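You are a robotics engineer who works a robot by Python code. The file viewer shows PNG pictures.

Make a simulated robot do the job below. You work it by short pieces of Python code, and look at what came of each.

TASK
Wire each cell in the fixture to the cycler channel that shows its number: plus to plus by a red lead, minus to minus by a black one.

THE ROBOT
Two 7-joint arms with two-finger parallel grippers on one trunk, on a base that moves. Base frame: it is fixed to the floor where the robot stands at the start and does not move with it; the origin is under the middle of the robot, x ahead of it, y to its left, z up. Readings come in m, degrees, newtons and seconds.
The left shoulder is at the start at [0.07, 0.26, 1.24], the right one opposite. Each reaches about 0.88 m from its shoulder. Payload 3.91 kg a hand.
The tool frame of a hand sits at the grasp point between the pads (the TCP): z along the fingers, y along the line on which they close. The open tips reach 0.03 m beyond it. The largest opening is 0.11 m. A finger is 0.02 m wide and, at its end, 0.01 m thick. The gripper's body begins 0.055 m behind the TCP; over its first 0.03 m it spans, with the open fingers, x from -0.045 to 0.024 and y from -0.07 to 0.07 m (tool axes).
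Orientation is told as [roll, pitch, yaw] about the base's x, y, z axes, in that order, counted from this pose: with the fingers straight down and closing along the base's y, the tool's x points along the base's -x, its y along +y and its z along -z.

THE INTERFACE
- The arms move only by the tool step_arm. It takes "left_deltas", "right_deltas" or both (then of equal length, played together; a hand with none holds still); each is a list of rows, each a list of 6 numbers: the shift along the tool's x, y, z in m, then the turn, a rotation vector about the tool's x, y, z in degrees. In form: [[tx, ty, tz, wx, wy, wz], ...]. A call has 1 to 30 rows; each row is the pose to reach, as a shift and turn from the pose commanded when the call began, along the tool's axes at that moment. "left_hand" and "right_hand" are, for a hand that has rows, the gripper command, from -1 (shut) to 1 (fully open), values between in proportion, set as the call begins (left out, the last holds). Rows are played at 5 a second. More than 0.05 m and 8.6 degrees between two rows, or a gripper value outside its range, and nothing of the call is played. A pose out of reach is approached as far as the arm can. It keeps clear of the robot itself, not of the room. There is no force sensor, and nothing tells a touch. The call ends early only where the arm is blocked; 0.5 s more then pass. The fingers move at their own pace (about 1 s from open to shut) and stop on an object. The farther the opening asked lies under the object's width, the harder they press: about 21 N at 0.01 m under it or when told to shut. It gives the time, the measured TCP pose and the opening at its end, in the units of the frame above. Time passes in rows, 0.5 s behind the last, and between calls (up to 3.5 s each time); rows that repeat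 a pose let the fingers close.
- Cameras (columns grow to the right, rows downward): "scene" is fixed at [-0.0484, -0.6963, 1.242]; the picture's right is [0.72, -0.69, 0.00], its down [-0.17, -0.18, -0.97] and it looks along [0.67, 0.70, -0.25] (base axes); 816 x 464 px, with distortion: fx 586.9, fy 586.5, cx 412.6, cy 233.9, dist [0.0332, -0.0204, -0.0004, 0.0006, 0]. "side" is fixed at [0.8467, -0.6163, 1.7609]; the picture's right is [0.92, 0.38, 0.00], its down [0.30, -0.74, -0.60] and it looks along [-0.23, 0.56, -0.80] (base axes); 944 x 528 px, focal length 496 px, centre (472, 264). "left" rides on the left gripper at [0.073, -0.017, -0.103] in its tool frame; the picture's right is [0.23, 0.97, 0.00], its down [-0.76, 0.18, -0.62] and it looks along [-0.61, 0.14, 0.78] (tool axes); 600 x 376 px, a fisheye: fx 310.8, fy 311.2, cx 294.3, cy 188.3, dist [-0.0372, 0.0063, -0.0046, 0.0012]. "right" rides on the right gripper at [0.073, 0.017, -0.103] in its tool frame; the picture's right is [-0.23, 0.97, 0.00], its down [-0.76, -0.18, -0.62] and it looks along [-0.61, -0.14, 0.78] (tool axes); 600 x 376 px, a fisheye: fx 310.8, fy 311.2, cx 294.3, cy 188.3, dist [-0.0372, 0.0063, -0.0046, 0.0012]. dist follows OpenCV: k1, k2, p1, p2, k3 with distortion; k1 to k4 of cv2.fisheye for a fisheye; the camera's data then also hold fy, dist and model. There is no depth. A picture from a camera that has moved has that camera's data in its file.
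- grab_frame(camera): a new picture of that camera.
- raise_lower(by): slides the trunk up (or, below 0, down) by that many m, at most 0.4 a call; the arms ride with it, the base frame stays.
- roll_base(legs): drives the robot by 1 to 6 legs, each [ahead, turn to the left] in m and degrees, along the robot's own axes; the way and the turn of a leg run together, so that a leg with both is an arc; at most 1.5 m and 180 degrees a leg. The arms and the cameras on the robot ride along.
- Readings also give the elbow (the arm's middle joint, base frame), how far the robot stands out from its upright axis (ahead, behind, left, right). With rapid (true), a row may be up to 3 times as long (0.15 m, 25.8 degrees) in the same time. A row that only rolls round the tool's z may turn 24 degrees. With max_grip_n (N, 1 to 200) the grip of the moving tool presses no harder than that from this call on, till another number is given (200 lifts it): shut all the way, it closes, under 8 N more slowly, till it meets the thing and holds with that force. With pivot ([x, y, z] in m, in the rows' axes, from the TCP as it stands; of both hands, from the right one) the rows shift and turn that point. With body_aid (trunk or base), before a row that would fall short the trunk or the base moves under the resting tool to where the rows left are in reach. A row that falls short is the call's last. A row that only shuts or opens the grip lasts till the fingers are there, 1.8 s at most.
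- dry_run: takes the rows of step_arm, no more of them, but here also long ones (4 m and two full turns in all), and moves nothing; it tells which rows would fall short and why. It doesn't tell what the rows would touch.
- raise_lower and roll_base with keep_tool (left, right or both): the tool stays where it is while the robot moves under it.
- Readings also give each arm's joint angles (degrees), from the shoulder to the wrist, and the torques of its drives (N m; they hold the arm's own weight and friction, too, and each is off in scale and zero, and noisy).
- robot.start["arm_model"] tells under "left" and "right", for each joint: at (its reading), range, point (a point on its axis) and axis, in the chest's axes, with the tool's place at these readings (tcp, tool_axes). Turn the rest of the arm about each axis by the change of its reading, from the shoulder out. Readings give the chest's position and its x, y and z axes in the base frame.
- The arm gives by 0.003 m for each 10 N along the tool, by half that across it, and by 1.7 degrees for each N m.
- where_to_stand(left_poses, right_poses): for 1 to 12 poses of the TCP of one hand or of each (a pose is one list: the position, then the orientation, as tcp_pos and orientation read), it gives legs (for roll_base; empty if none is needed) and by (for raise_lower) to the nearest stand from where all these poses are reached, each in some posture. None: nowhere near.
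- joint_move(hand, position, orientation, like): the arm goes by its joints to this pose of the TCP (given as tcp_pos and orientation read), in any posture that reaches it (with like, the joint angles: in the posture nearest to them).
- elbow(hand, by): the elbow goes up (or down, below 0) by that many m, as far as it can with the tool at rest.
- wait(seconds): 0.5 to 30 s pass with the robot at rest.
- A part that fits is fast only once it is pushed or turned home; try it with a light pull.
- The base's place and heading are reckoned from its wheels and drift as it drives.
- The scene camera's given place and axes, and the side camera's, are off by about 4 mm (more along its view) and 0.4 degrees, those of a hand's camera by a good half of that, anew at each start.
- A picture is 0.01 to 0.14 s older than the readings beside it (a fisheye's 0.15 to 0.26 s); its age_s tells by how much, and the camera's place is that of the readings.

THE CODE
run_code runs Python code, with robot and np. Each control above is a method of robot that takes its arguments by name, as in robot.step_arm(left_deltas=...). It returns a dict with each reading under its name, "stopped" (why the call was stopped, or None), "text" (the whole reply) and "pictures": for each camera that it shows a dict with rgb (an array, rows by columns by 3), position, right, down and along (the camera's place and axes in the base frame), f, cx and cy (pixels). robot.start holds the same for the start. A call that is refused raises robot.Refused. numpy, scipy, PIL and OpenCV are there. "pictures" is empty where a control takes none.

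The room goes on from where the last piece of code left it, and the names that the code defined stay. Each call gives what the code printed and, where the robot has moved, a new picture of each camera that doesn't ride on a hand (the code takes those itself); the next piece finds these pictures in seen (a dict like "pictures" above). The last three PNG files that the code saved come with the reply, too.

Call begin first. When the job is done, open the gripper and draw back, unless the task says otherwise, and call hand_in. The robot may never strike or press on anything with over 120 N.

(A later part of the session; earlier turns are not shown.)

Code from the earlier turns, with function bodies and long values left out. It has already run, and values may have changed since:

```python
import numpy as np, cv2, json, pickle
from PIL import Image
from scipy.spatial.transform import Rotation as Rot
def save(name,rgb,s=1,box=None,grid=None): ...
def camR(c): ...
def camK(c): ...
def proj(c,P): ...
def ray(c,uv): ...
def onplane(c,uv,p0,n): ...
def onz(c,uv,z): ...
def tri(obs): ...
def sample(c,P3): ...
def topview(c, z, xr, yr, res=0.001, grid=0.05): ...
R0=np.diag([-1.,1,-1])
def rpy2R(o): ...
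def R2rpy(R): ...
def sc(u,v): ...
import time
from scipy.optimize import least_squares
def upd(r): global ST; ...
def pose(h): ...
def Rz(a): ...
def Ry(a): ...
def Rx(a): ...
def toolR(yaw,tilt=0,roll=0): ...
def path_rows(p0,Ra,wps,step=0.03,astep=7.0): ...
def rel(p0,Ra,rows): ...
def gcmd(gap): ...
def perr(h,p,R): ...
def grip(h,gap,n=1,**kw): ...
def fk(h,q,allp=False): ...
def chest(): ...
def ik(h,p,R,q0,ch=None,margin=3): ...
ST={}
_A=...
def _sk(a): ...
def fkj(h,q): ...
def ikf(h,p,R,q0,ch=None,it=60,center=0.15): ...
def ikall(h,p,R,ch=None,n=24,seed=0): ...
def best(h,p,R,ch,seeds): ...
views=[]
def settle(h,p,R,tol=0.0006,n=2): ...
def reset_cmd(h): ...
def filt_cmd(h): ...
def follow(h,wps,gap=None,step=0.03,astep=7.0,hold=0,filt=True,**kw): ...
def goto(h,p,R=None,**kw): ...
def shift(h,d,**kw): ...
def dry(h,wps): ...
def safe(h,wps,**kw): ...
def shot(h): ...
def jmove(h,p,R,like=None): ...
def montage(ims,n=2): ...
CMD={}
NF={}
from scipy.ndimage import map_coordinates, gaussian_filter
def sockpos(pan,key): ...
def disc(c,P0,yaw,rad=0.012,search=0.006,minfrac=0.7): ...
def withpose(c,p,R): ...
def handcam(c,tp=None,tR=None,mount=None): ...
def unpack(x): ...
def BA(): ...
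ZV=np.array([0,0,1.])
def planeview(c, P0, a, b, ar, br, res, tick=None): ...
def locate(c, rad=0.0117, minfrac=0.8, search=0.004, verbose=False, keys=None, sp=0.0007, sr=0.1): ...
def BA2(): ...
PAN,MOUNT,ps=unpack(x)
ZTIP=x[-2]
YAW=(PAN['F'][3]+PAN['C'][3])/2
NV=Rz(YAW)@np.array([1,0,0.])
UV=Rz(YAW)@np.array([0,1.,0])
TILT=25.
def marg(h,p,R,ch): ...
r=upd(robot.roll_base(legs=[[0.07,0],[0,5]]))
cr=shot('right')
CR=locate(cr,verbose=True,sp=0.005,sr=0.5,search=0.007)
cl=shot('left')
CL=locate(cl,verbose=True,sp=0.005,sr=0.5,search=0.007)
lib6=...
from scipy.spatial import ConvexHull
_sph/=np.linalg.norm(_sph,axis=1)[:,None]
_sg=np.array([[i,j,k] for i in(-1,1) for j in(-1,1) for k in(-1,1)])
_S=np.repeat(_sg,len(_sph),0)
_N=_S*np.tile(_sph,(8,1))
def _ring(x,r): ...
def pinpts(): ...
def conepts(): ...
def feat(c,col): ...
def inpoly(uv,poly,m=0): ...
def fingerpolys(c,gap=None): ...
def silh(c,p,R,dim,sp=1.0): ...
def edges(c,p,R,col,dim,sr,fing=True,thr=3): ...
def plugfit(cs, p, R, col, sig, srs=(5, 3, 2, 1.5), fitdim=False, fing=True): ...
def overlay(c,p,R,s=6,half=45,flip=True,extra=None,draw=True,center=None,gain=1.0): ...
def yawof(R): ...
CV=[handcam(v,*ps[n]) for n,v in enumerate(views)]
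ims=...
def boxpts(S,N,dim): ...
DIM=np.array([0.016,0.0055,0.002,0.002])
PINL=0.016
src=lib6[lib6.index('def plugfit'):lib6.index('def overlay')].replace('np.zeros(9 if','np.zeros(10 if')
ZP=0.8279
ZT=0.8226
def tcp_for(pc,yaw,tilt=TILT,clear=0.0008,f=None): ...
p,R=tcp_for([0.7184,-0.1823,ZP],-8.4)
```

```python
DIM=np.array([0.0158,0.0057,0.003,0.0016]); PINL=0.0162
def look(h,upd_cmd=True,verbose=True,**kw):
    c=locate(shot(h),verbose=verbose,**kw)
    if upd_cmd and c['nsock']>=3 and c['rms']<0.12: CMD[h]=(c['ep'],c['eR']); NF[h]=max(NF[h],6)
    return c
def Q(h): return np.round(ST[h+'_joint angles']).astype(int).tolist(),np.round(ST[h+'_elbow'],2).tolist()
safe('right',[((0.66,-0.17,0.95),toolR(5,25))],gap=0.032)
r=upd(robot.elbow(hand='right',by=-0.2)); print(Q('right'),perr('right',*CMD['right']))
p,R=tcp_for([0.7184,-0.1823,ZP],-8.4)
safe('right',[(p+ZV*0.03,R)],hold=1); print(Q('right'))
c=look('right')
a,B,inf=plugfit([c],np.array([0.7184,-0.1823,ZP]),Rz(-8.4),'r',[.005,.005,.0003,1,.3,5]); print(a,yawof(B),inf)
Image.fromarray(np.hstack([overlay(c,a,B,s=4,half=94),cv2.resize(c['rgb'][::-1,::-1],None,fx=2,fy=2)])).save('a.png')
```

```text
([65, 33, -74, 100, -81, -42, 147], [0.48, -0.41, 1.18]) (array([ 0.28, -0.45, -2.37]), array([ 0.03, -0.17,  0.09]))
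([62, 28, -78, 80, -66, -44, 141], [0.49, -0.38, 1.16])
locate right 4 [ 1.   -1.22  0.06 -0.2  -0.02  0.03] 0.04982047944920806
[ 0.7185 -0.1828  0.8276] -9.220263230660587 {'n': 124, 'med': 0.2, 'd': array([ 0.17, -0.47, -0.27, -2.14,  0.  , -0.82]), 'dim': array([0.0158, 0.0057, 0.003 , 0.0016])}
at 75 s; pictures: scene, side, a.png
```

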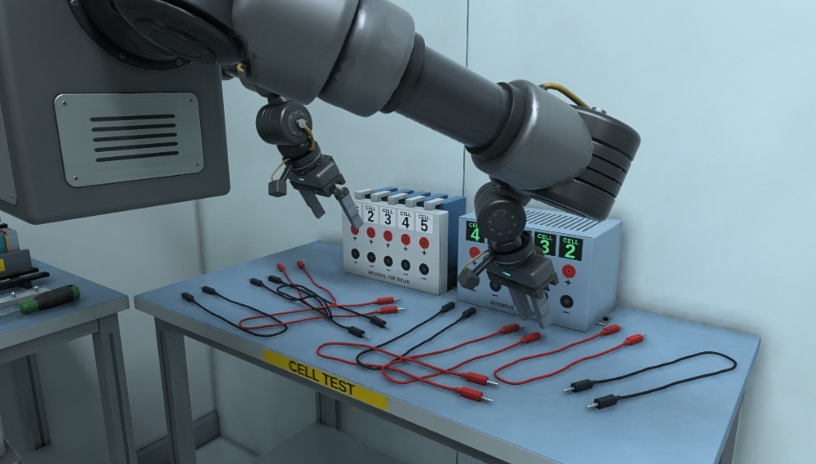

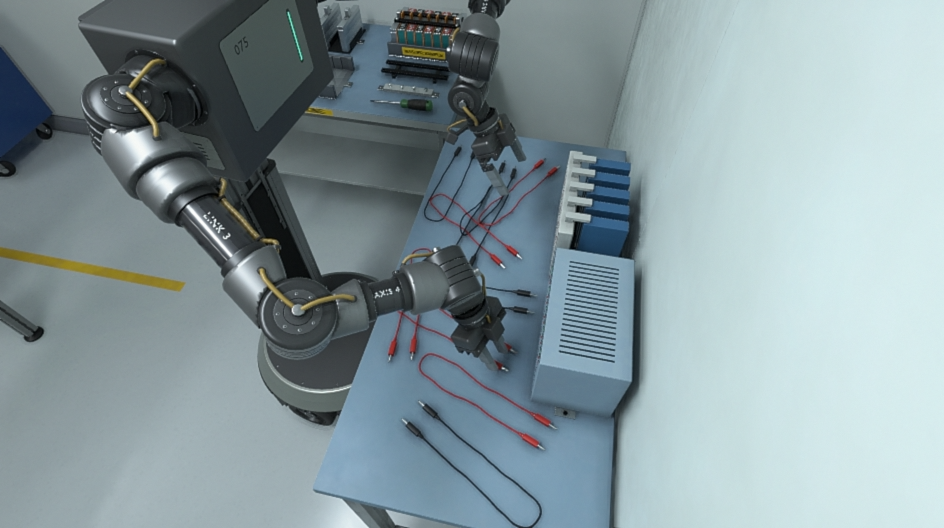

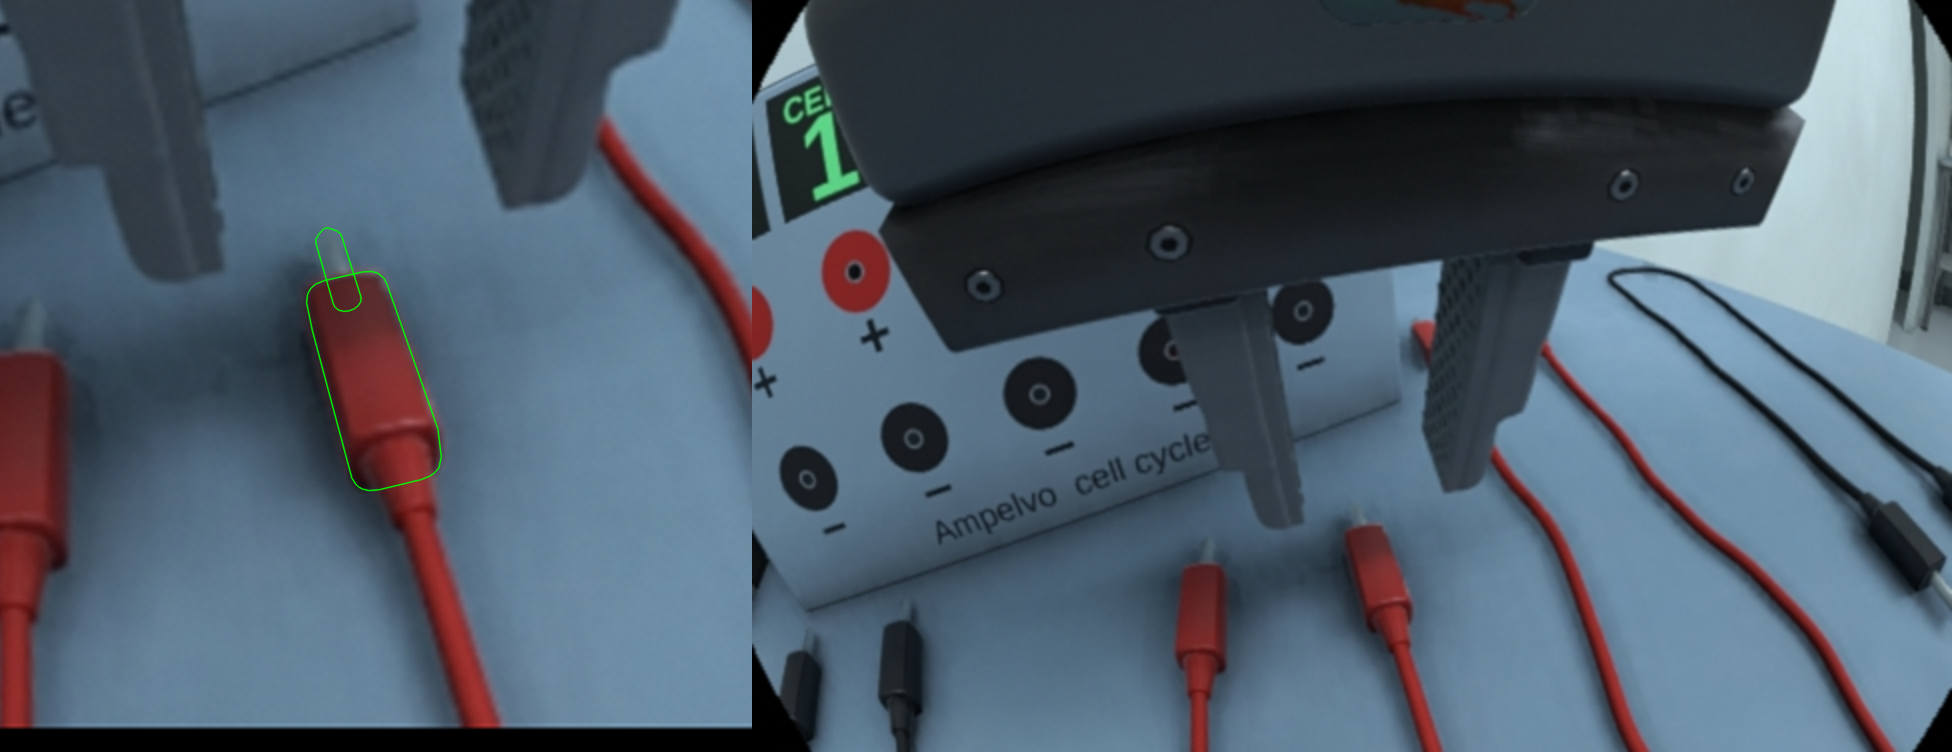

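```python
def clearance(h,q=None,ch=None):
    q=np.array(ST[h+'_joint angles']) if q is None else q; cp,cR=ch or chest(); P=cp+fkj(h,q)[3]@cR.T
    S=[(P[4],0.075),(P[5],0.05),(P[3],0.075)]+[(P[3]+(P[4]-P[3])*t,0.055) for t in(.25,.5,.75)]
    o=PAN['C'][:3]; d=[]
    for s,r in S:
        v=(s-o)@NV; u=(s-o)@UV
        db=np.linalg.norm([max(0,-v),max(0,s[2]-1.01),max(0,-0.125-u,u-0.425)]); dt=np.linalg.norm([max(0,-0.37-v),s[2]-ZT]); dw=0.17-v
        d.append(min(db,dt,dw)-r)
    return round(float(min(d)),3)
print(clearance('right'))
def inhand(c,a,B): return c['eR'].T@(a-c['ep']),c['eR'].T@B
p,R=tcp_for([a[0],a[1],ZP],yawof(B))
goto('right',p,R,step=0.015,hold=1,filt=False); c0=look('right',upd_cmd=False); print(perr('right',p,R))
print(grip('right',0,n=1)); c1=look('right',upd_cmd=False)
a1,B1,inf=plugfit([c1],np.array([a[0],a[1],ZP]),Rz(yawof(R@R0.T)),'r',[.003,.003,.0003,.3,.3,.5],srs=(3,2,1.5),fing=False); print(a1,inf,inhand(c1,a1,B1)[0])
hp,hR=inhand(c1,a1,B1)
shift('right',[0,0,0.04],step=0.015,hold=1); c2=look('right',upd_cmd=False); print(ST['right_finger_gap'])
a2,B2=c2['ep']+c2['eR']@hp,c2['eR']@hR
Image.fromarray(np.hstack([overlay(c0,a,B,s=5,half=50,draw=False),overlay(c1,a1,B1,s=5,half=50),overlay(c2,a2,B2,s=5,half=50)])).save('a.png')
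```

```text
0.122
locate right 1 [ 0.06  0.16  0.59  0.02 -0.01  0.  ] 0.0051181405360374264
(array([-0.79,  0.41,  0.23]), array([ 0.27, -0.04,  0.15]))
0.0111
locate right 1 [-0.27  0.68  0.25  0.01 -0.01  0.03] 0.007020188882890061
[ 0.7197 -0.1827  0.8277] {'n': 94, 'med': 0.21, 'd': array([ 1.13,  0.32, -0.19, -0.27, -0.16,  0.71]), 'dim': array([0.0158, 0.0057, 0.003 , 0.0016])} [ 0.0016 -0.0003  0.0259]
locate right 5 [-0.48  1.2   1.15  0.17  0.04  0.05] 0.02875992209186844
0.0111
at 78 s; pictures: scene, side, a.png
```

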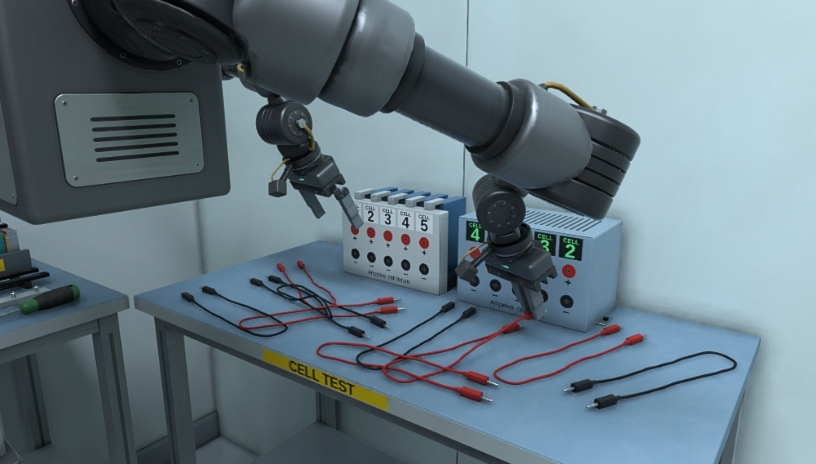

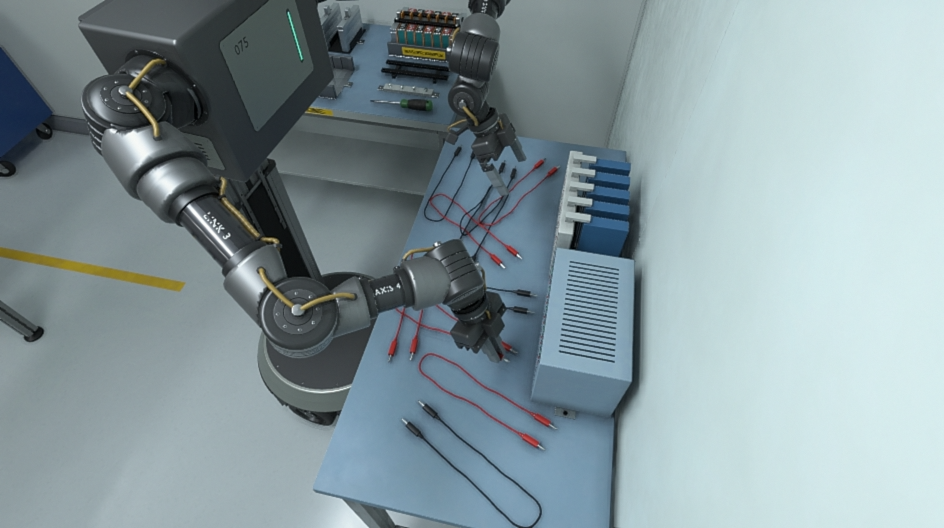

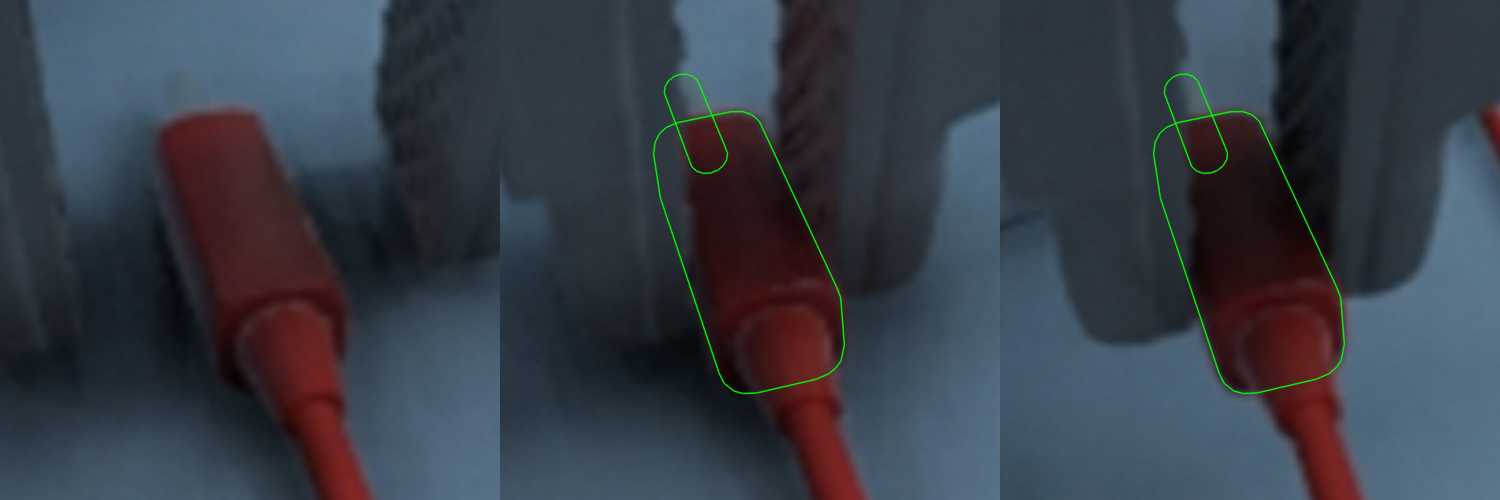

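```python
safe('right',[((0.65,-0.17,0.92),toolR(YAW,25))],hold=1)
safe('left',[((0.60,0.12,1.0),toolR(-60,40)),((0.615,-0.035,0.925),toolR(-80,42))],hold=1); print(Q('left'),clearance('left'))
cl=look('left'); cr=look('right')
a2,B2=cr['ep']+cr['eR']@hp,cr['eR']@hR
a3,B3,inf=plugfit([cl,cr],a2,B2,'r',[.003,.001,.003,.3,3,.5],srs=(3,2,1.5),fing=False); print(inf)
Image.fromarray(np.vstack([np.hstack([overlay(cl,a2,B2,s=5,half=50),overlay(cl,a3,B3,s=5,half=50),overlay(cr,a3,B3,s=5,half=50)]),cv2.resize(cl['rgb'][::-1,::-1],(1500,940))[200:800]])).save('a.png')
```

```text
([73, 10, -102, 79, -32, 1, 69], [0.47, 0.33, 1.2]) 0.115
locate left 5 [ 0.48  0.43 -1.56 -0.23  0.06  0.05] 0.030274979432032497
locate right 6 [-0.25  0.62  0.94  0.17 -0.09  0.09] 0.05979775204688251
{'n': 134, 'med': 0.2, 'd': array([ 0.22, -0.07, -0.35, -0.03, -0.9 ,  0.15]), 'dim': array([0.0158, 0.0057, 0.003 , 0.0016])}
at 83 s; pictures: scene, side, a.png
```

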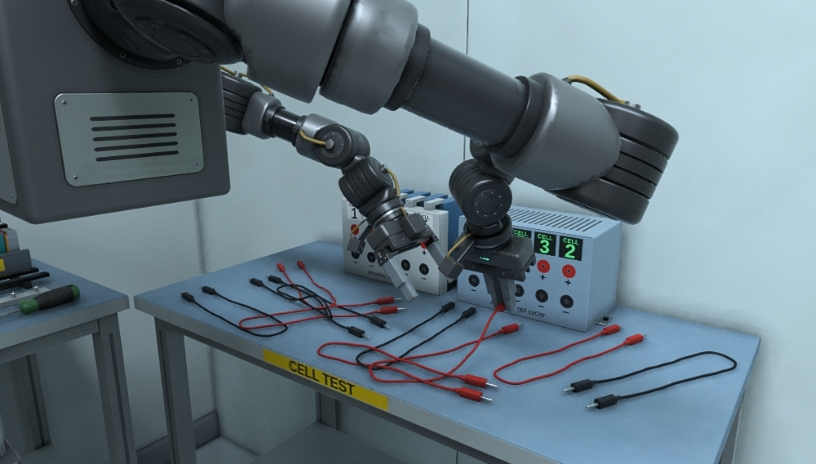

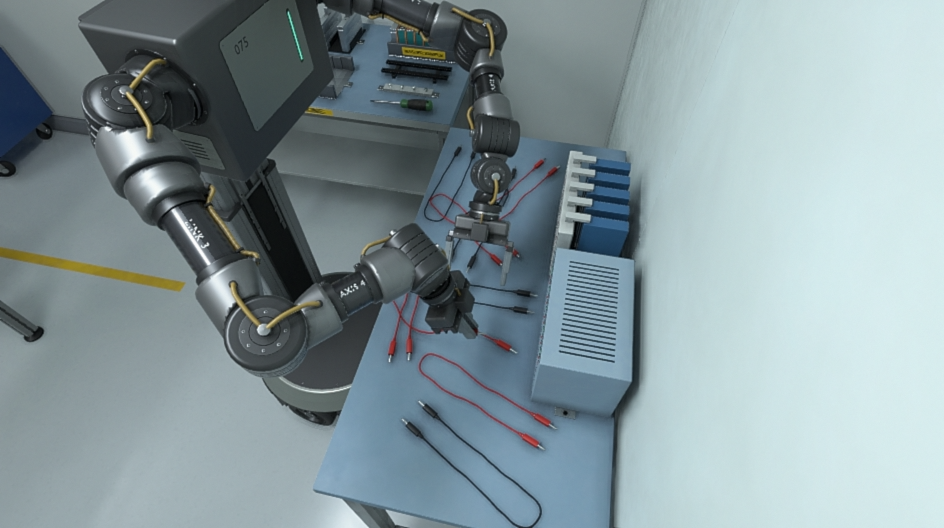

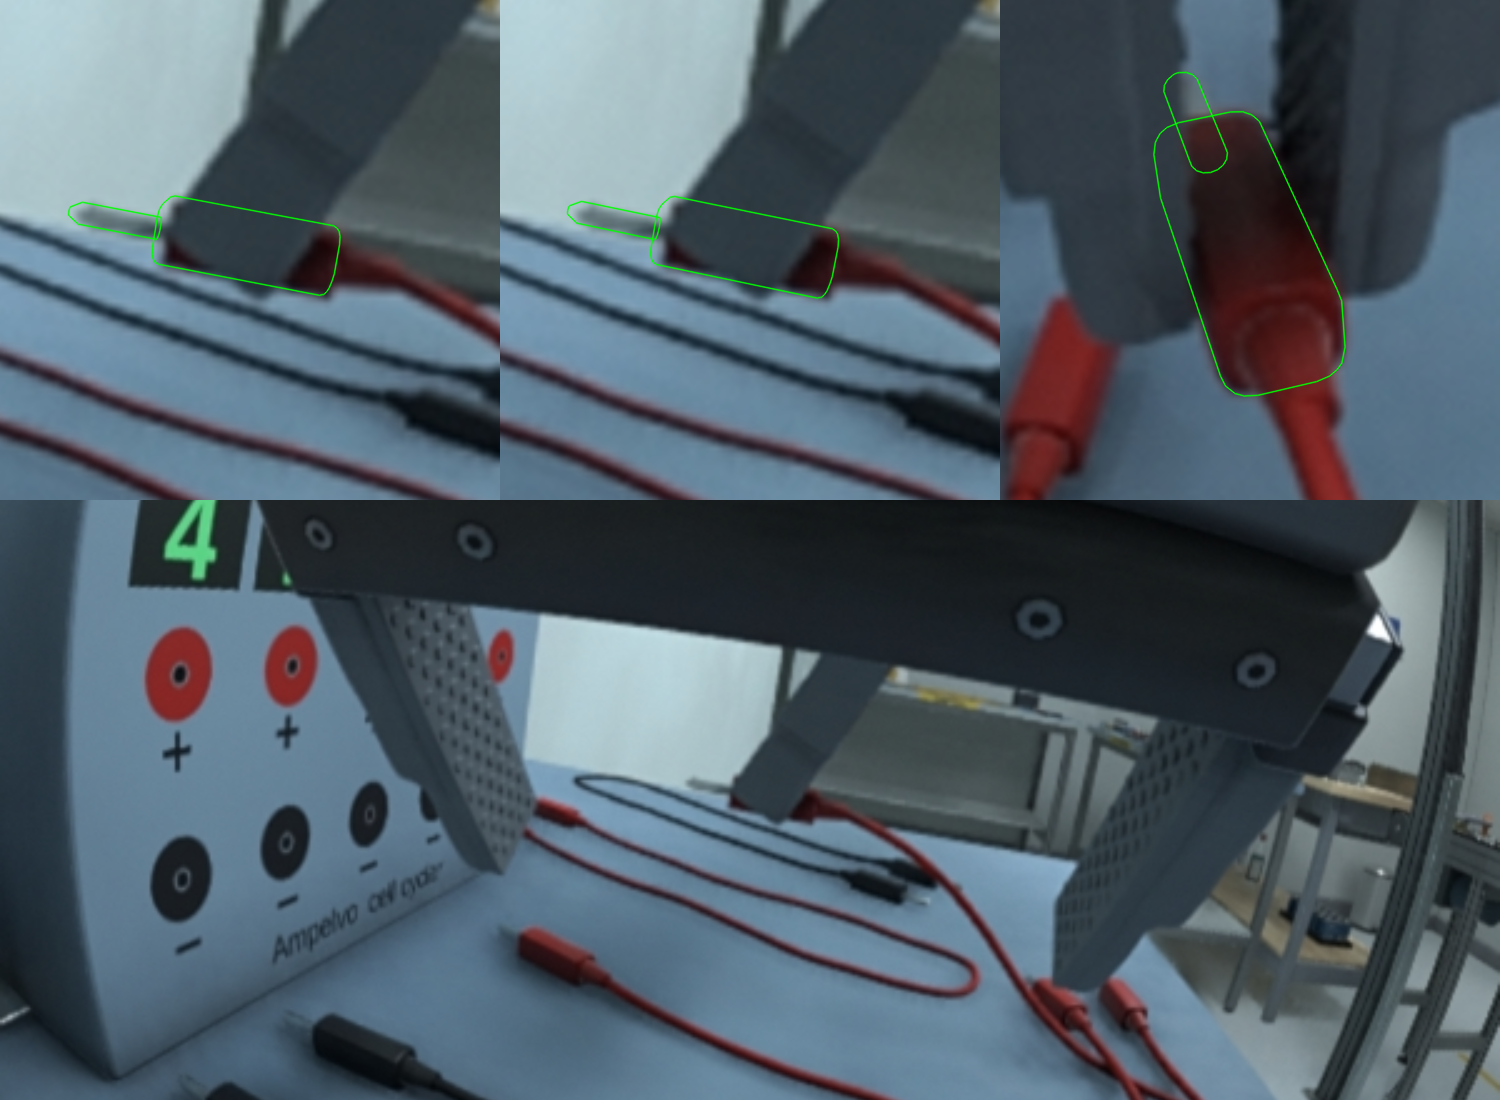

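```python
safe('left',[((0.56,0.04,0.98),toolR(-80,20)),((0.49,-0.05,0.92),toolR(-80,-5))],hold=1); print(Q('left'))
cl=look('left')
Image.fromarray(topview(cl,ZT+0.003,(0.38,0.66),(-0.30,0.08),0.0003)).save('a.png')
```

```text
([85, -20, -113, 78, -74, 1, 103], [0.47, 0.14, 1.27])
locate left 5 [ 0.22 -0.28  0.47  0.32 -0.07 -0.04] 0.051176780886396295
at 85 s; pictures: scene, side, a.png
```

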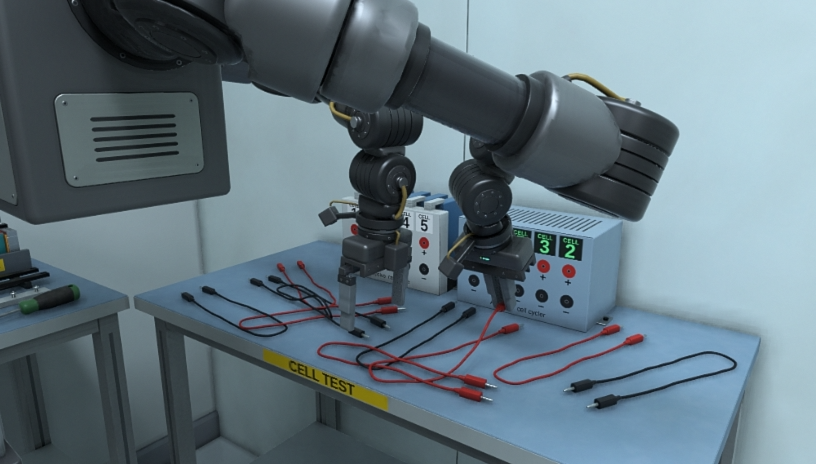

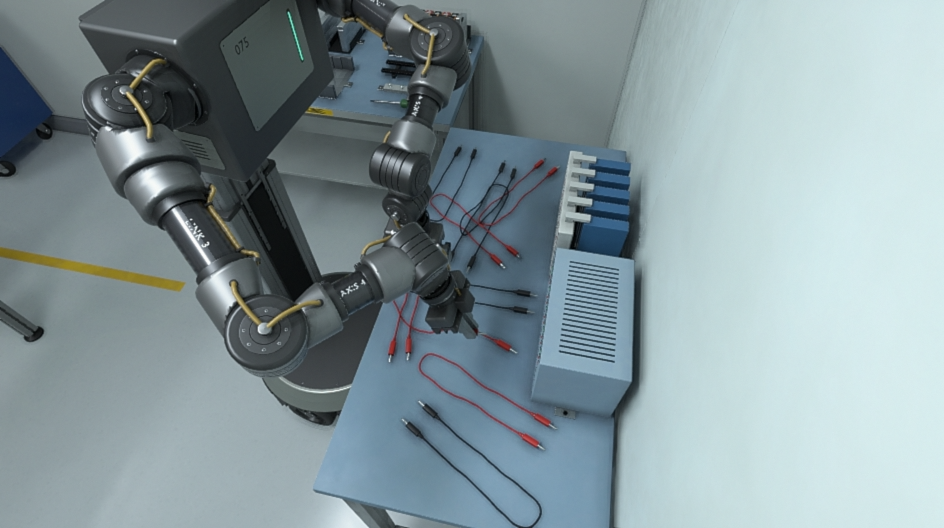

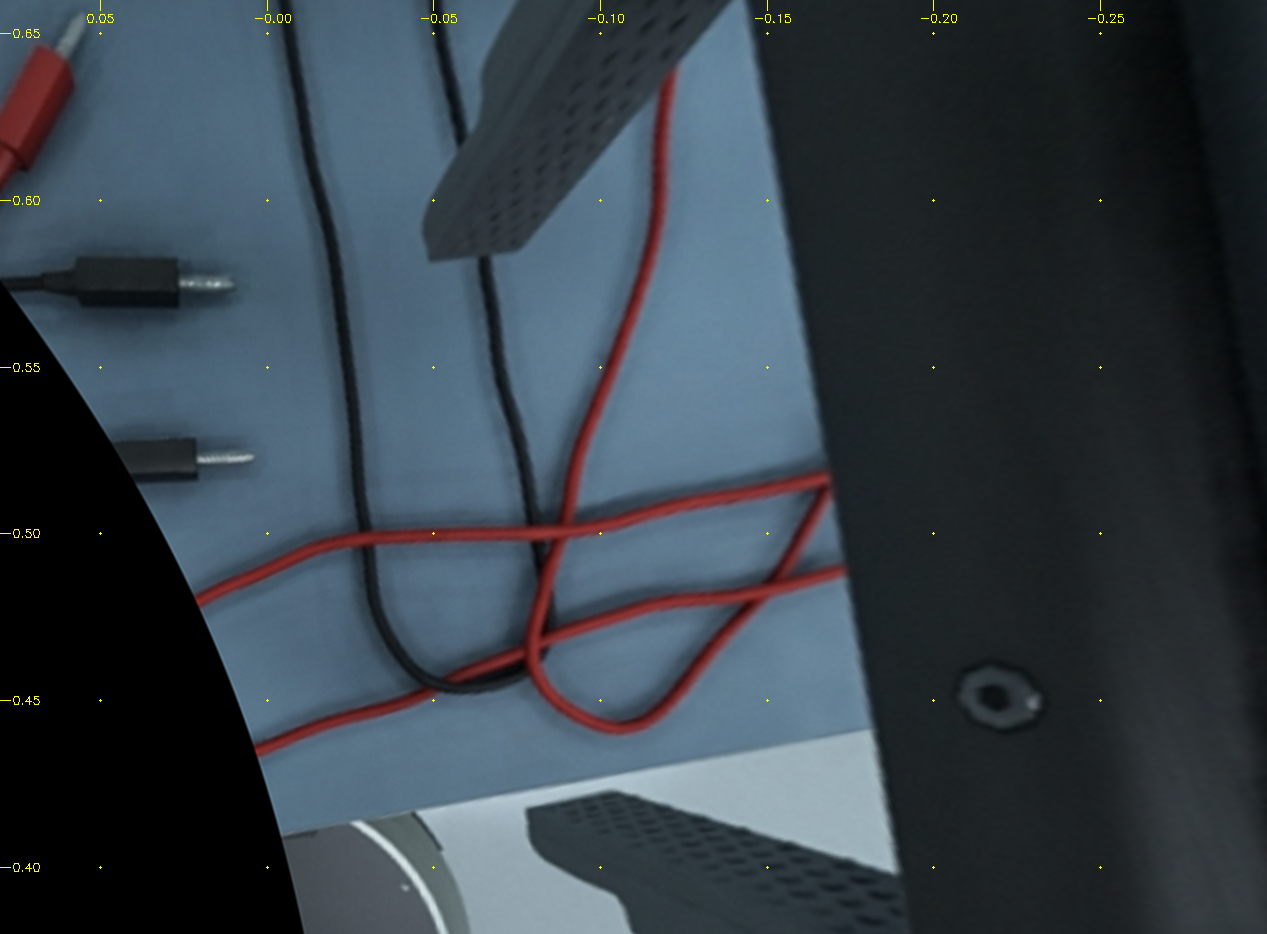

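```python
safe('left',[((0.52,0.1,1.02),toolR(-60,10)),((0.55,0.25,1.05),toolR(-30,15))]); print(Q('left'))
for yw in (-75,-60,-45):
    p,R=tcp_for([0.565,-0.43,ZP],yw)
    print(yw,dry('right',[((0.63,-0.28,0.92),toolR(-25,25)),(p+ZV*0.05,R),(p,R)]))
    for q,m,el in ikall('right',p,R): print('   ',np.round(q),round(m),np.round(el,2),clearance('right',q))
```

```text
([100, 38, -106, 119, -67, -9, 135], [0.41, 0.5, 1.35])
-75 right hand would fall short: row 1, 2, 3 (row 1: joint 5, 7 at its end (1 is at the shoulder); short by 0.016 m and 5.0 degrees; another posture of the arm reaches the last pose; with body_aid the robot looks for a place from which the rows are in reach)
    [  80.   45. -123.   96.  -68.  -29. -134.] 16 [ 0.46 -0.48  1.25] 0.151
    [   6.   22.    2.  101.  -14. -103.   90.] 12 [ 0.24 -0.39  0.97] 0.111
    [   9.   31.  -20.  100.   34. -104.   64.] 11 [ 0.26 -0.43  0.99] 0.095
    [  11.   12.   21.   97.  -59. -106.  114.] 9 [ 0.27 -0.33  0.96] 0.119
    [ 82. -18. 128. 101.  25. -14. -84.] 5 [ 0.51 -0.13  1.24] 0.151
-60 right hand would fall short: row 1, 2, 3 (row 1: joint 5, 7 at its end (1 is at the shoulder); short by 0.016 m and 5.0 degrees; another posture of the arm reaches the last pose; with body_aid the robot looks for a place from which the rows are in reach)
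    [  79.   49. -122.  101.  -64.  -37. -151.] 20 [ 0.44 -0.5   1.25] 0.151
    [  3.  18.  11. 104. -27. -97.  81.] 18 [ 0.22 -0.37  0.96] 0.113
    [  4.  28. -12. 104.  30. -97.  48.] 18 [ 0.23 -0.42  0.98] 0.096
    [  81.  -17.  129.  104.   25.  -24. -100.] 6 [ 0.51 -0.14  1.24] 0.151
    [ 41. -22.  62. 100.  70. -40. -74.] 1 [ 0.4  -0.11  1.05] 0.151
-45 right hand would fall short: row 1, 2 (row 1: joint 5, 7 at its end (1 is at the shoulder); short by 0.016 m and 5.0 degrees; another posture of the arm reaches the last pose; with body_aid the robot looks for a place from which the rows are in reach)
    [ -0.  17.   9. 107.   1. -91.  43.] 24 [ 0.2  -0.37  0.95] 0.103
    [  2.  13.  20. 106. -35. -91.  66.] 24 [ 0.21 -0.35  0.95] 0.114
    [  1.  22.  -4. 106.  38. -91.  19.] 24 [ 0.21 -0.39  0.96] 0.094
    [  80.  -15.  127.  106.   30.  -33. -117.] 8 [ 0.52 -0.15  1.23] 0.151
    [  83.   52. -130.  105.  -51.  -40. -170.] 2 [ 0.43 -0.52  1.26] 0.151
    [ 41. -22.  64. 103.  70. -49. -91.] 1 [ 0.4  -0.12  1.05] 0.151
at 89 s; pictures: scene, side
```

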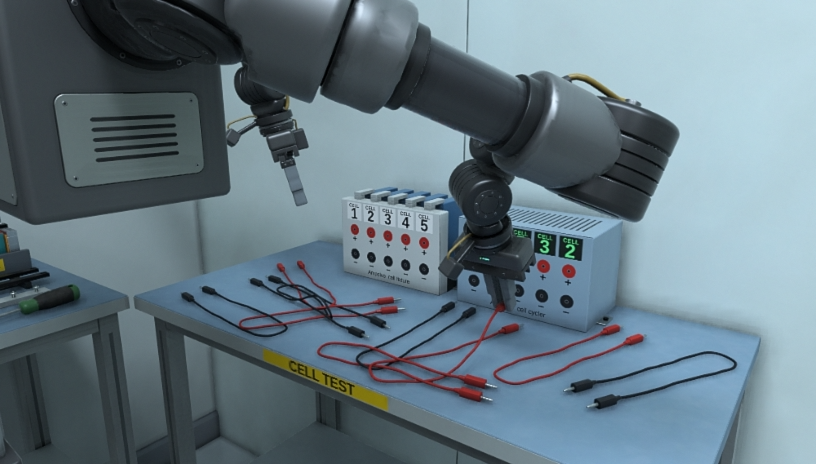

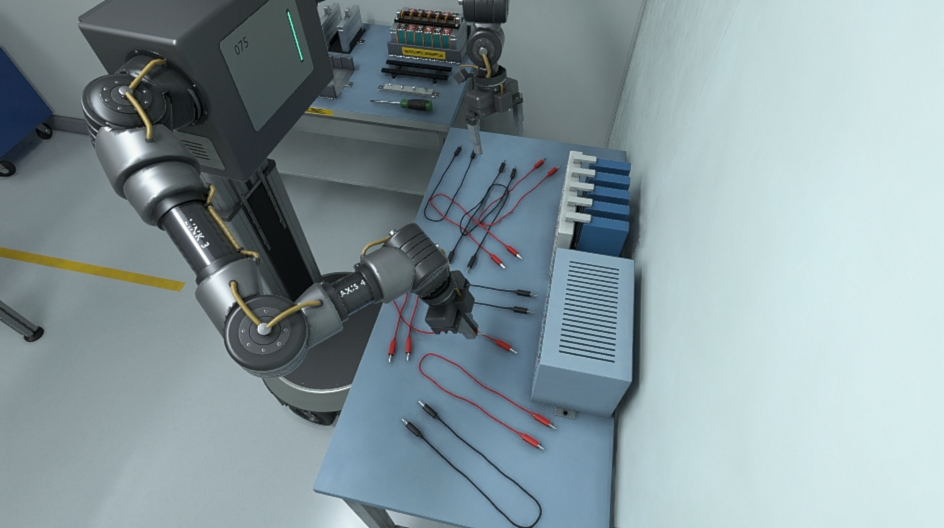

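```python
def selfmotion(h,q,sign,n=60,ch=None):
    q=np.array(q,float); p,R,J,P=fkj(h,q); cp,cR=ch or chest(); out=[]; prev=None; rg=_A[h][5]
    for i in range(n):
        a,B,J,P=fkj(h,q); nv=np.linalg.svd(J)[2][-1]
        if prev is None:
            dz=fkj(h,q+nv)[3][3][2]-P[3][2]; nv=nv*np.sign(dz)*sign
        elif nv@prev<0: nv=-nv
        prev=nv; q=q+nv*6
        for k in range(3):
            a,B,J,P=fkj(h,q); q=q+np.degrees(np.linalg.pinv(J)@np.r_[p-a,cv2.Rodrigues(R@B.T)[0].ravel()])
        out.append((q.copy(),min((q-rg[:,0]).min(),(rg[:,1]-q).min()),cp+cR@P[3]))
    return out
print(Q('right'))
for q,m,el in selfmotion('right',ST['right_joint angles'],-1,42)[::3]: print(np.round(q),round(m),np.round(el,2),clearance('right',q))
```

```text
([62, 35, -76, 101, -72, -43, 137], [0.47, -0.42, 1.17])
[ 60.  35. -72. 100. -75. -44. 136.] 9 [ 0.46 -0.42  1.16] 0.189
[ 52.  33. -59.  99. -82. -49. 132.] 2 [ 0.45 -0.41  1.12] 0.185
[ 46.  29. -46.  98. -90. -54. 129.] -6 [ 0.43 -0.39  1.09] 0.18
[ 40.  24. -34.  96. -99. -60. 126.] -15 [ 0.42 -0.37  1.06] 0.166
[  37.   17.  -22.   94. -108.  -66.  125.] -24 [ 0.41 -0.33  1.04] 0.145
[  35.   11.  -12.   91. -119.  -73.  126.] -35 [ 0.41 -0.3   1.03] 0.133
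[  36.    6.   -5.   88. -132.  -78.  132.] -48 [ 0.41 -0.27  1.02] 0.13
[  37.    2.   -1.   85. -145.  -81.  142.] -61 [ 0.41 -0.25  1.03] 0.133
[  38.   -0.   -1.   83. -158.  -84.  154.] -74 [ 0.42 -0.23  1.03] 0.133
[  39.   -2.   -2.   82. -170.  -85.  167.] -86 [ 0.42 -0.22  1.04] 0.129
[  39.   -3.   -3.   81. -182.  -85.  180.] -98 [ 0.42 -0.21  1.04] 0.128
[  39.   -5.   -4.   82. -193.  -84.  194.] -109 [ 0.42 -0.2   1.04] 0.129
[  38.   -7.   -5.   84. -205.  -83.  207.] -121 [ 0.41 -0.19  1.03] 0.134
[  36.   -9.   -4.   86. -218.  -81.  219.] -134 [ 0.4  -0.17  1.03] 0.133
at 89 s; pictures: none, as the robot has not moved
```

```python
def jpath(h,qa,qb,n=12,ch=None):
    cp,cR=ch or chest(); out=[]
    for t in np.linspace(0,1,n+1):
        q=np.array(qa)*(1-t)+np.array(qb)*t; a,B,J,P=fkj(h,q); out.append((q,cp+cR@a,cR@B))
    return out
p,R=np.array([0.66,-0.22,0.95]),toolR(0,25)
sol=ikall('right',p,R)
for q,m,el in sol:
    print(np.round(q),round(m),np.round(el,2))
    if q[5]<-60:
        for qq,a,B in jpath('right',ST['right_joint angles'],q,6): print('      ',np.round(a,3),np.round(R2rpy(B)),clearance('right',qq))
```

```text
[  84.   39. -105.  104.  -63.  -32.  156.] 16 [ 0.49 -0.44  1.27]
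[  19.    2.   -0.  107.   -3. -101.    8.] 14 [ 0.31 -0.25  0.96]
       [ 0.648 -0.17   0.92 ] [  0. -25.  10.] 0.19
       [ 0.68  -0.085  0.965] [  4. -40.  17.] 0.192
       [ 0.707 -0.047  1.016] [  2. -51.  19.] 0.191
       [ 0.728 -0.058  1.05 ] [ -1. -55.  16.] 0.155
       [ 0.734 -0.105  1.05 ] [ -4. -52.  10.] 0.127
       [ 0.714 -0.166  1.012] [ -4. -41.   4.] 0.111
       [ 0.66 -0.22  0.95] [ -0. -25.  -0.] 0.112
[  21.    9.  -15.  107.   29. -102.   -8.] 13 [ 0.33 -0.29  0.97]
       [ 0.648 -0.17   0.92 ] [  0. -25.  10.] 0.19
       [ 0.685 -0.089  0.961] [  3. -41.  17.] 0.189
       [ 0.716 -0.059  1.011] [  0. -53.  19.] 0.19
       [ 0.737 -0.077  1.042] [ -5. -57.  16.] 0.163
       [ 0.739 -0.125  1.039] [ -8. -52.  11.] 0.136
       [ 0.713 -0.18   1.004] [ -7. -40.   4.] 0.118
       [ 0.66 -0.22  0.95] [  0. -25.   0.] 0.116
at 89 s; pictures: none, as the robot has not moved
```

```python
def optpath(h,qa,qb,N=8,wp=1000/20.,wr=1/10.,ws=1/15.,ch=None,mg=5):
    cp,cR=ch or chest(); qa=np.array(qa,float); qb=np.array(qb,float); rg=_A[h][5]
    pa,Ra=fkj(h,qa)[:2]; pb,Rb=fkj(h,qb)[:2]; rv=cv2.Rodrigues(Rb@Ra.T)[0].ravel(); ts=np.linspace(0,1,N+1)[1:-1]
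    T=[(pa+(pb-pa)*t,cv2.Rodrigues(rv*t)[0]@Ra) for t in ts]
    def f(x):
        qs=np.vstack([qa,x.reshape(-1,7),qb]); o=[(np.diff(qs,axis=0)*ws).ravel()]
        for q,(p,R) in zip(qs[1:-1],T):
            a,B=fkj(h,q)[:2]; o+=[(a-p)*wp,np.degrees(cv2.Rodrigues(B@R.T)[0].ravel())*wr]
        return np.concatenate(o)
    lo,hi=np.tile(rg[:,0]+mg,N-1),np.tile(rg[:,1]-mg,N-1)
    x0=np.clip(np.concatenate([qa+(qb-qa)*t for t in ts]),lo+.1,hi-.1)
    s=least_squares(f,x0,bounds=(lo,hi),max_nfev=60); qs=np.vstack([s.x.reshape(-1,7),qb])
    return [(q,cp+cR@fkj(h,q)[0],cR@fkj(h,q)[1]) for q in qs]
p,R=np.array([0.64,-0.27,0.91]),toolR(-20,25)
qb,e,m,el=ikf('right',p,R,np.array([20,15,-15,100,-30,-90,55.])); print(qb,e,m)
t0=time.time(); PTH=optpath('right',ST['right_joint angles'],qb,N=6); print(time.time()-t0)
for qq,a,B in PTH: print(np.round(qq),np.round(a,3),np.round(R2rpy(B)),clearance('right',qq))
```

```text
[ 14.1699   8.3824  -0.4467 106.2353 -15.1953 -97.9367  39.6825] 3.554447978966673e-13 17.063306792912712
1.1679356098175049
[ 48.  37. -58. 103. -72. -52. 127.] [ 0.649 -0.187  0.914] [  2. -30.   7.] 0.197
[ 34.  35. -41. 105. -67. -62. 114.] [ 0.65  -0.203  0.909] [  2. -36.   2.] 0.18
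[ 22.  29. -26. 107. -57. -75.  96.] [ 0.649 -0.219  0.906] [ -0. -39.  -4.] 0.155
[ 16.  20. -14. 107. -43. -87.  76.] [ 0.646 -0.235  0.907] [ -3. -36. -10.] 0.143
[ 14.  13.  -6. 107. -29. -94.  57.] [ 0.643 -0.252  0.909] [ -2. -31. -16.] 0.134
[ 14.   8.  -0. 106. -15. -98.  40.] [ 0.64 -0.27  0.91] [ -0. -25. -20.] 0.131
at 89 s; pictures: none, as the robot has not moved
```

```python
def runpath(h,PTH,verbose=False):
    for qq,a,B in PTH:
        r=jmove(h,a,B,qq); dq=np.abs(np.array(ST[h+'_joint angles'])-qq).max()
        if verbose or dq>8: print(Q(h),round(dq,1),ST['t'])
        if r.get('stopped') or dq>25: raise RuntimeError('posture differs')
runpath('right',PTH,True)
cr=look('right',sp=0.001)
p,R=tcp_for([0.565,-0.43,ZP],-75)
print(dry('right',[(p+ZV*0.05,R),(p,R)]))
```

```text
([50, 38, -61, 103, -70, -51, 128], [0.43, -0.44, 1.12]) 2.7 89.7
([34, 35, -40, 105, -67, -62, 113], [0.38, -0.44, 1.06]) 0.9 90.9
([21, 28, -25, 107, -54, -75, 93], [0.33, -0.41, 1.01]) 2.7 92.1
([16, 20, -14, 107, -46, -86, 78], [0.3, -0.36, 0.98]) 3.2 93.2
([14, 13, -7, 107, -27, -94, 56], [0.29, -0.32, 0.96]) 2.0 94.4
([14, 8, 0, 107, -15, -98, 39], [0.29, -0.3, 0.96]) 0.5 95.6
locate right 6 [ 2.06  0.72 -0.54  0.    0.04 -0.01] 0.035729344133726706
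every row is in reach
at 96 s; pictures: scene, side
```

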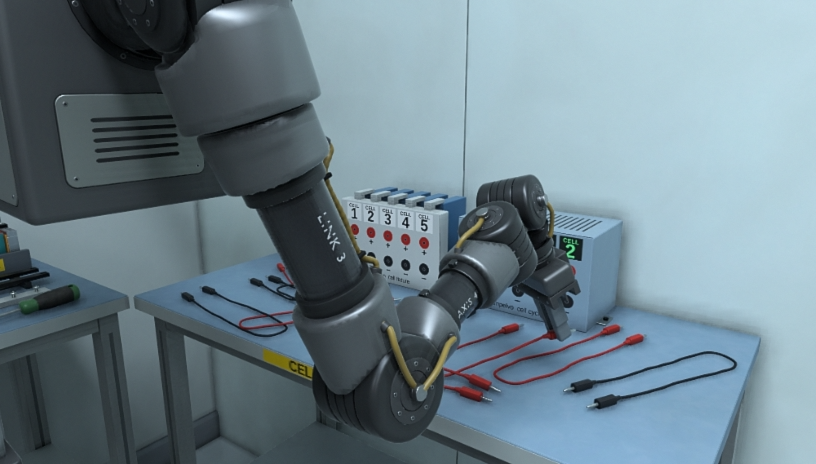

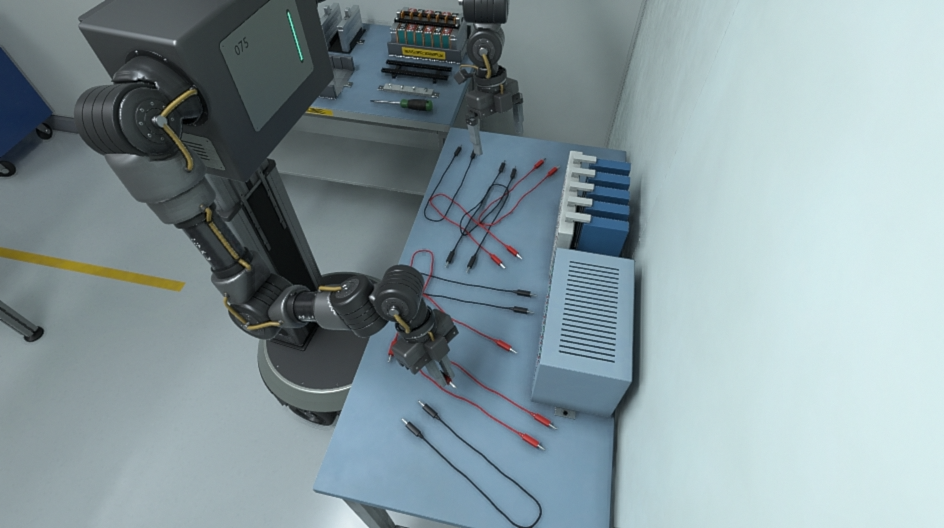

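```python
def place(h,xy,yaw,via=None,tilt=TILT,up=0.06,gap=0.03):
    p,R=tcp_for([xy[0],xy[1],ZP],yaw,tilt)
    safe(h,(via or [])+[(p+ZV*0.035,R)],step=0.02,astep=6)
    goto(h,p+ZV*0.0003,R,step=0.012,hold=1); grip(h,gap); shift(h,[0,0,up],step=0.02)
place('right',(0.57,-0.42),-72); print(Q('right'))
safe('right',[((0.58,-0.30,0.98),toolR(0,0))],gap=0.11,hold=1); print(Q('right'))
cr=look('right'); Image.fromarray(topview(cr,ZT+0.003,(0.42,0.9),(-0.52,0.1),0.0006)).save('a.png')
```

```text
([9, 25, -2, 110, 1, -112, 76], [0.26, -0.4, 0.98])
Traceback (most recent call last):
  File "code30", line 7, in <module>
    safe('right',[((0.58,-0.30,0.98),toolR(0,0))],gap=0.11,hold=1); print(Q('right'))
    ~~~~^^^^^^^^^^^^^^^^^^^^^^^^^^^^^^^^^^^^^^^^^^^^^^^^^^^^^^^^^^
RuntimeError: right hand would fall short: row 1 (row 1: joint 6 at its end (1 is at the shoulder); short by 0.1 m and 56.0 degrees; another posture of the arm reaches the last pose; with body_aid the robot looks for a place from which the rows are in reach)
at 101 s; pictures: scene, side
```

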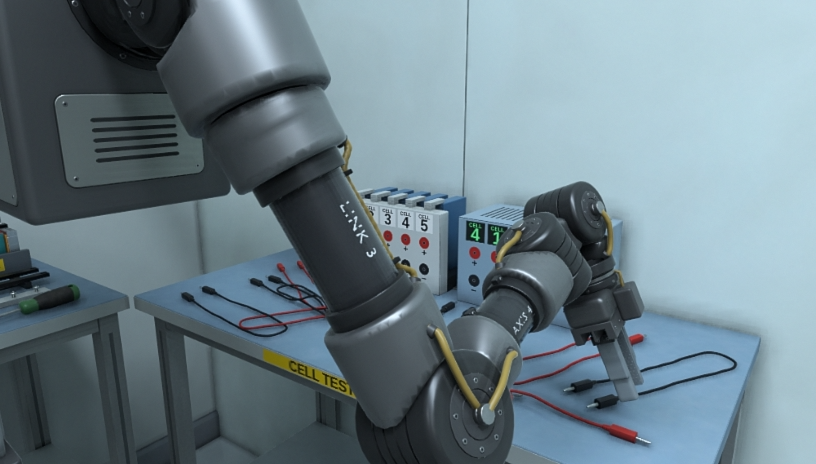

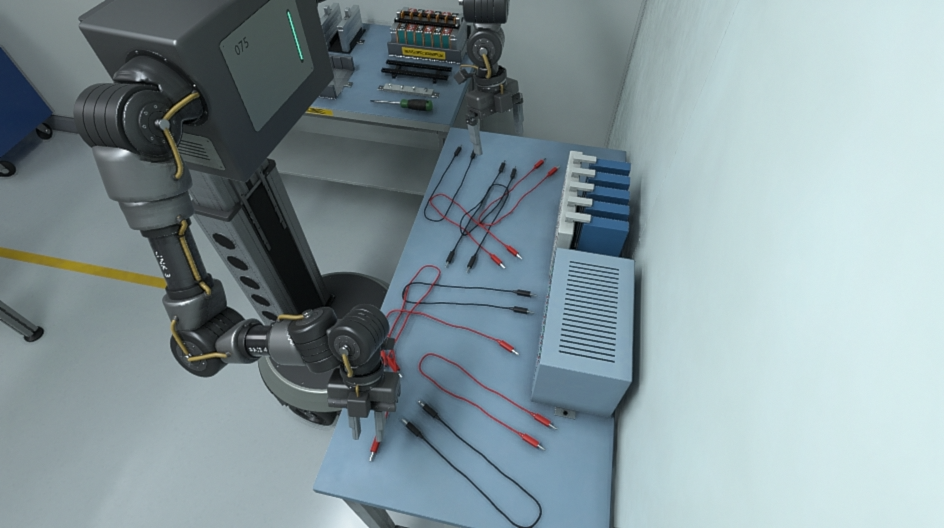

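```python
safe('right',[((0.62,-0.36,0.92),toolR(0,30)),((0.62,-0.28,0.92),toolR(80,25))],gap=0.11,hold=1); print(Q('right'),clearance('right'))
cr=look('right'); Image.fromarray(topview(cr,ZT+0.003,(0.40,0.8),(-0.42,0.1),0.0005)).save('a.png')
```

```text
Traceback (most recent call last):
  File "code31", line 2, in <module>
    safe('right',[((0.62,-0.36,0.92),toolR(0,30)),((0.62,-0.28,0.92),toolR(80,25))],gap=0.11,hold=1); print(Q('right'),clearance('right'))
    ~~~~^^^^^^^^^^^^^^^^^^^^^^^^^^^^^^^^^^^^^^^^^^^^^^^^^^^^^^^^^^^^^^^^^^^^^^^^^^^^^^^^^^^^^^^^^^^^
RuntimeError: right hand would fall short: row 2 (row 2: joint 6 at its end (1 is at the shoulder); short by 0.024 m and 24.0 degrees; another posture of the arm reaches the last pose; with body_aid the robot looks for a place from which the rows are in reach)
at 101 s; pictures: scene, side
```

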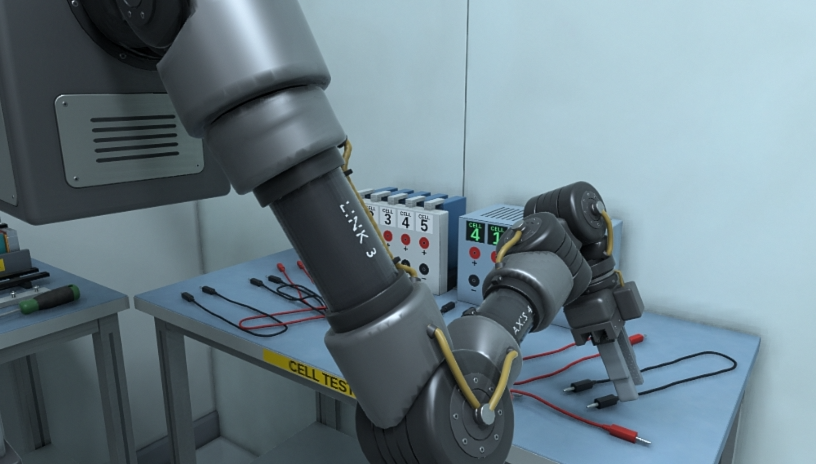

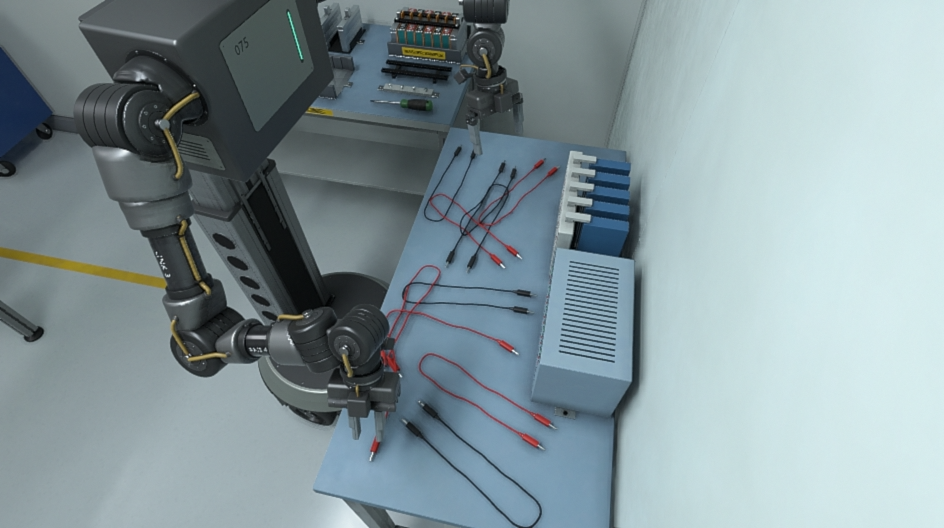

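```python
lib7 = r'''
def margin(h,q): rg=_A[h][5]; return float(min((q-rg[:,0]).min(),(rg[:,1]-q).min()))
def plan(h,p,R,like=None,verbose=True,minm=6,fam=None):
    qa=np.array(ST[h+'_joint angles']); c=[]
    if like is not None:
        q,e,m,el=ikf(h,p,R,np.array(like,float),it=80); c=[(q,m,el)] if e<2 else []
    else:
        c=ikall(h,p,R,n=16)
        for s in [qa,np.array([83,20,-100,70,-50,-20,125.]),np.array([83,40,-120,90,-50,0,20.]),np.array([83,40,-120,90,-50,0,-100.]),np.array([25,10,-15,85,-20,-85,45.])]:
            q,e,m,el=ikf(h,p,R,s,it=80)
            if e<2 and not any(np.abs(q-o[0]).max()<15 for o in c): c.append((q,m,el))
    c=[o for o in c if o[1]>minm and clearance(h,o[0])>0.025 and (fam is None or fam(o[0]))]
    if not c: raise RuntimeError('no posture')
    c.sort(key=lambda o:np.linalg.norm(o[0]-qa)-4*min(o[1],25)); res=[]
    pa,Ra=pose(h)
    for q,m,el in c[:3]:
        N=int(np.clip(np.abs(q-qa).max()/28,2,10)); P=optpath(h,qa,q,N=N); dev=0; ang=0; cl=1; prev=qa; zmin=9
        rv=Rot.from_matrix(R@Ra.T).as_rotvec()
        for i,(qq,a,B) in enumerate(P):
            for j,(q2,a2,B2) in enumerate(jpath(h,prev,qq,3)[1:]):
                t=(i+(j+1)/3)/N; dev=max(dev,np.linalg.norm(a2-(pa+(p-pa)*t))); cl=min(cl,clearance(h,q2)); zmin=min(zmin,a2[2])
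                ang=max(ang,np.degrees(Rot.from_matrix(B2@(Rot.from_rotvec(rv*t).as_matrix()@Ra).T).magnitude()))
            prev=qq
        cost=dev*1000+ang*0.5+np.linalg.norm(q-qa)*0.1-1.5*min(m,25)+(1000 if cl<0.02 else 0); res.append((cost,P,dev,ang,cl,m,zmin))
    res.sort(key=lambda r:r[0]); b=res[0]
    if verbose: print('plan',h,np.round(b[1][-1][0]),'dev %.3f ang %.0f clear %.3f margin %.0f zmin %.3f n %d'%(*b[2:],len(b[1])))
    return b
def travel(h,p,R,force=False,maxdev=0.04,maxang=45,like=None,fam=None,**kw):
    p=np.array(p,float)
    if not force and 'every row' in dry(h,[(p,R)]): return goto(h,p,R,**kw)
    b=plan(h,p,R,like=like,fam=fam)
    if b[2]>maxdev or b[3]>maxang or b[4]<0.02: raise RuntimeError('path strays')
    runpath(h,b[1])
    if 'gap' in kw: grip(h,kw['gap'])
'''
open('lib7.py','w').write(lib7); exec(lib7)
safe('right',[((0.62,-0.36,0.93),toolR(0,30))],gap=0.11)
travel('right',(0.60,-0.25,0.95),toolR(80,10)); print(Q('right'),clearance('right'))
cr=look('right'); Image.fromarray(topview(cr,ZT+0.003,(0.40,0.8),(-0.42,0.1),0.0005)).save('a.png')
```

```text
plan right [  90.   45. -112.  103.  -59.   -2.   71.] dev 0.035 ang 26 clear 0.128 margin 25 zmin 0.923 n 5
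([86, 46, -107, 101, -62, -3, 70], [0.46, -0.48, 1.29]) 0.204
locate right 0 [0. 0. 0. 0. 0. 0.] None
at 112 s; pictures: scene, side, a.png
```

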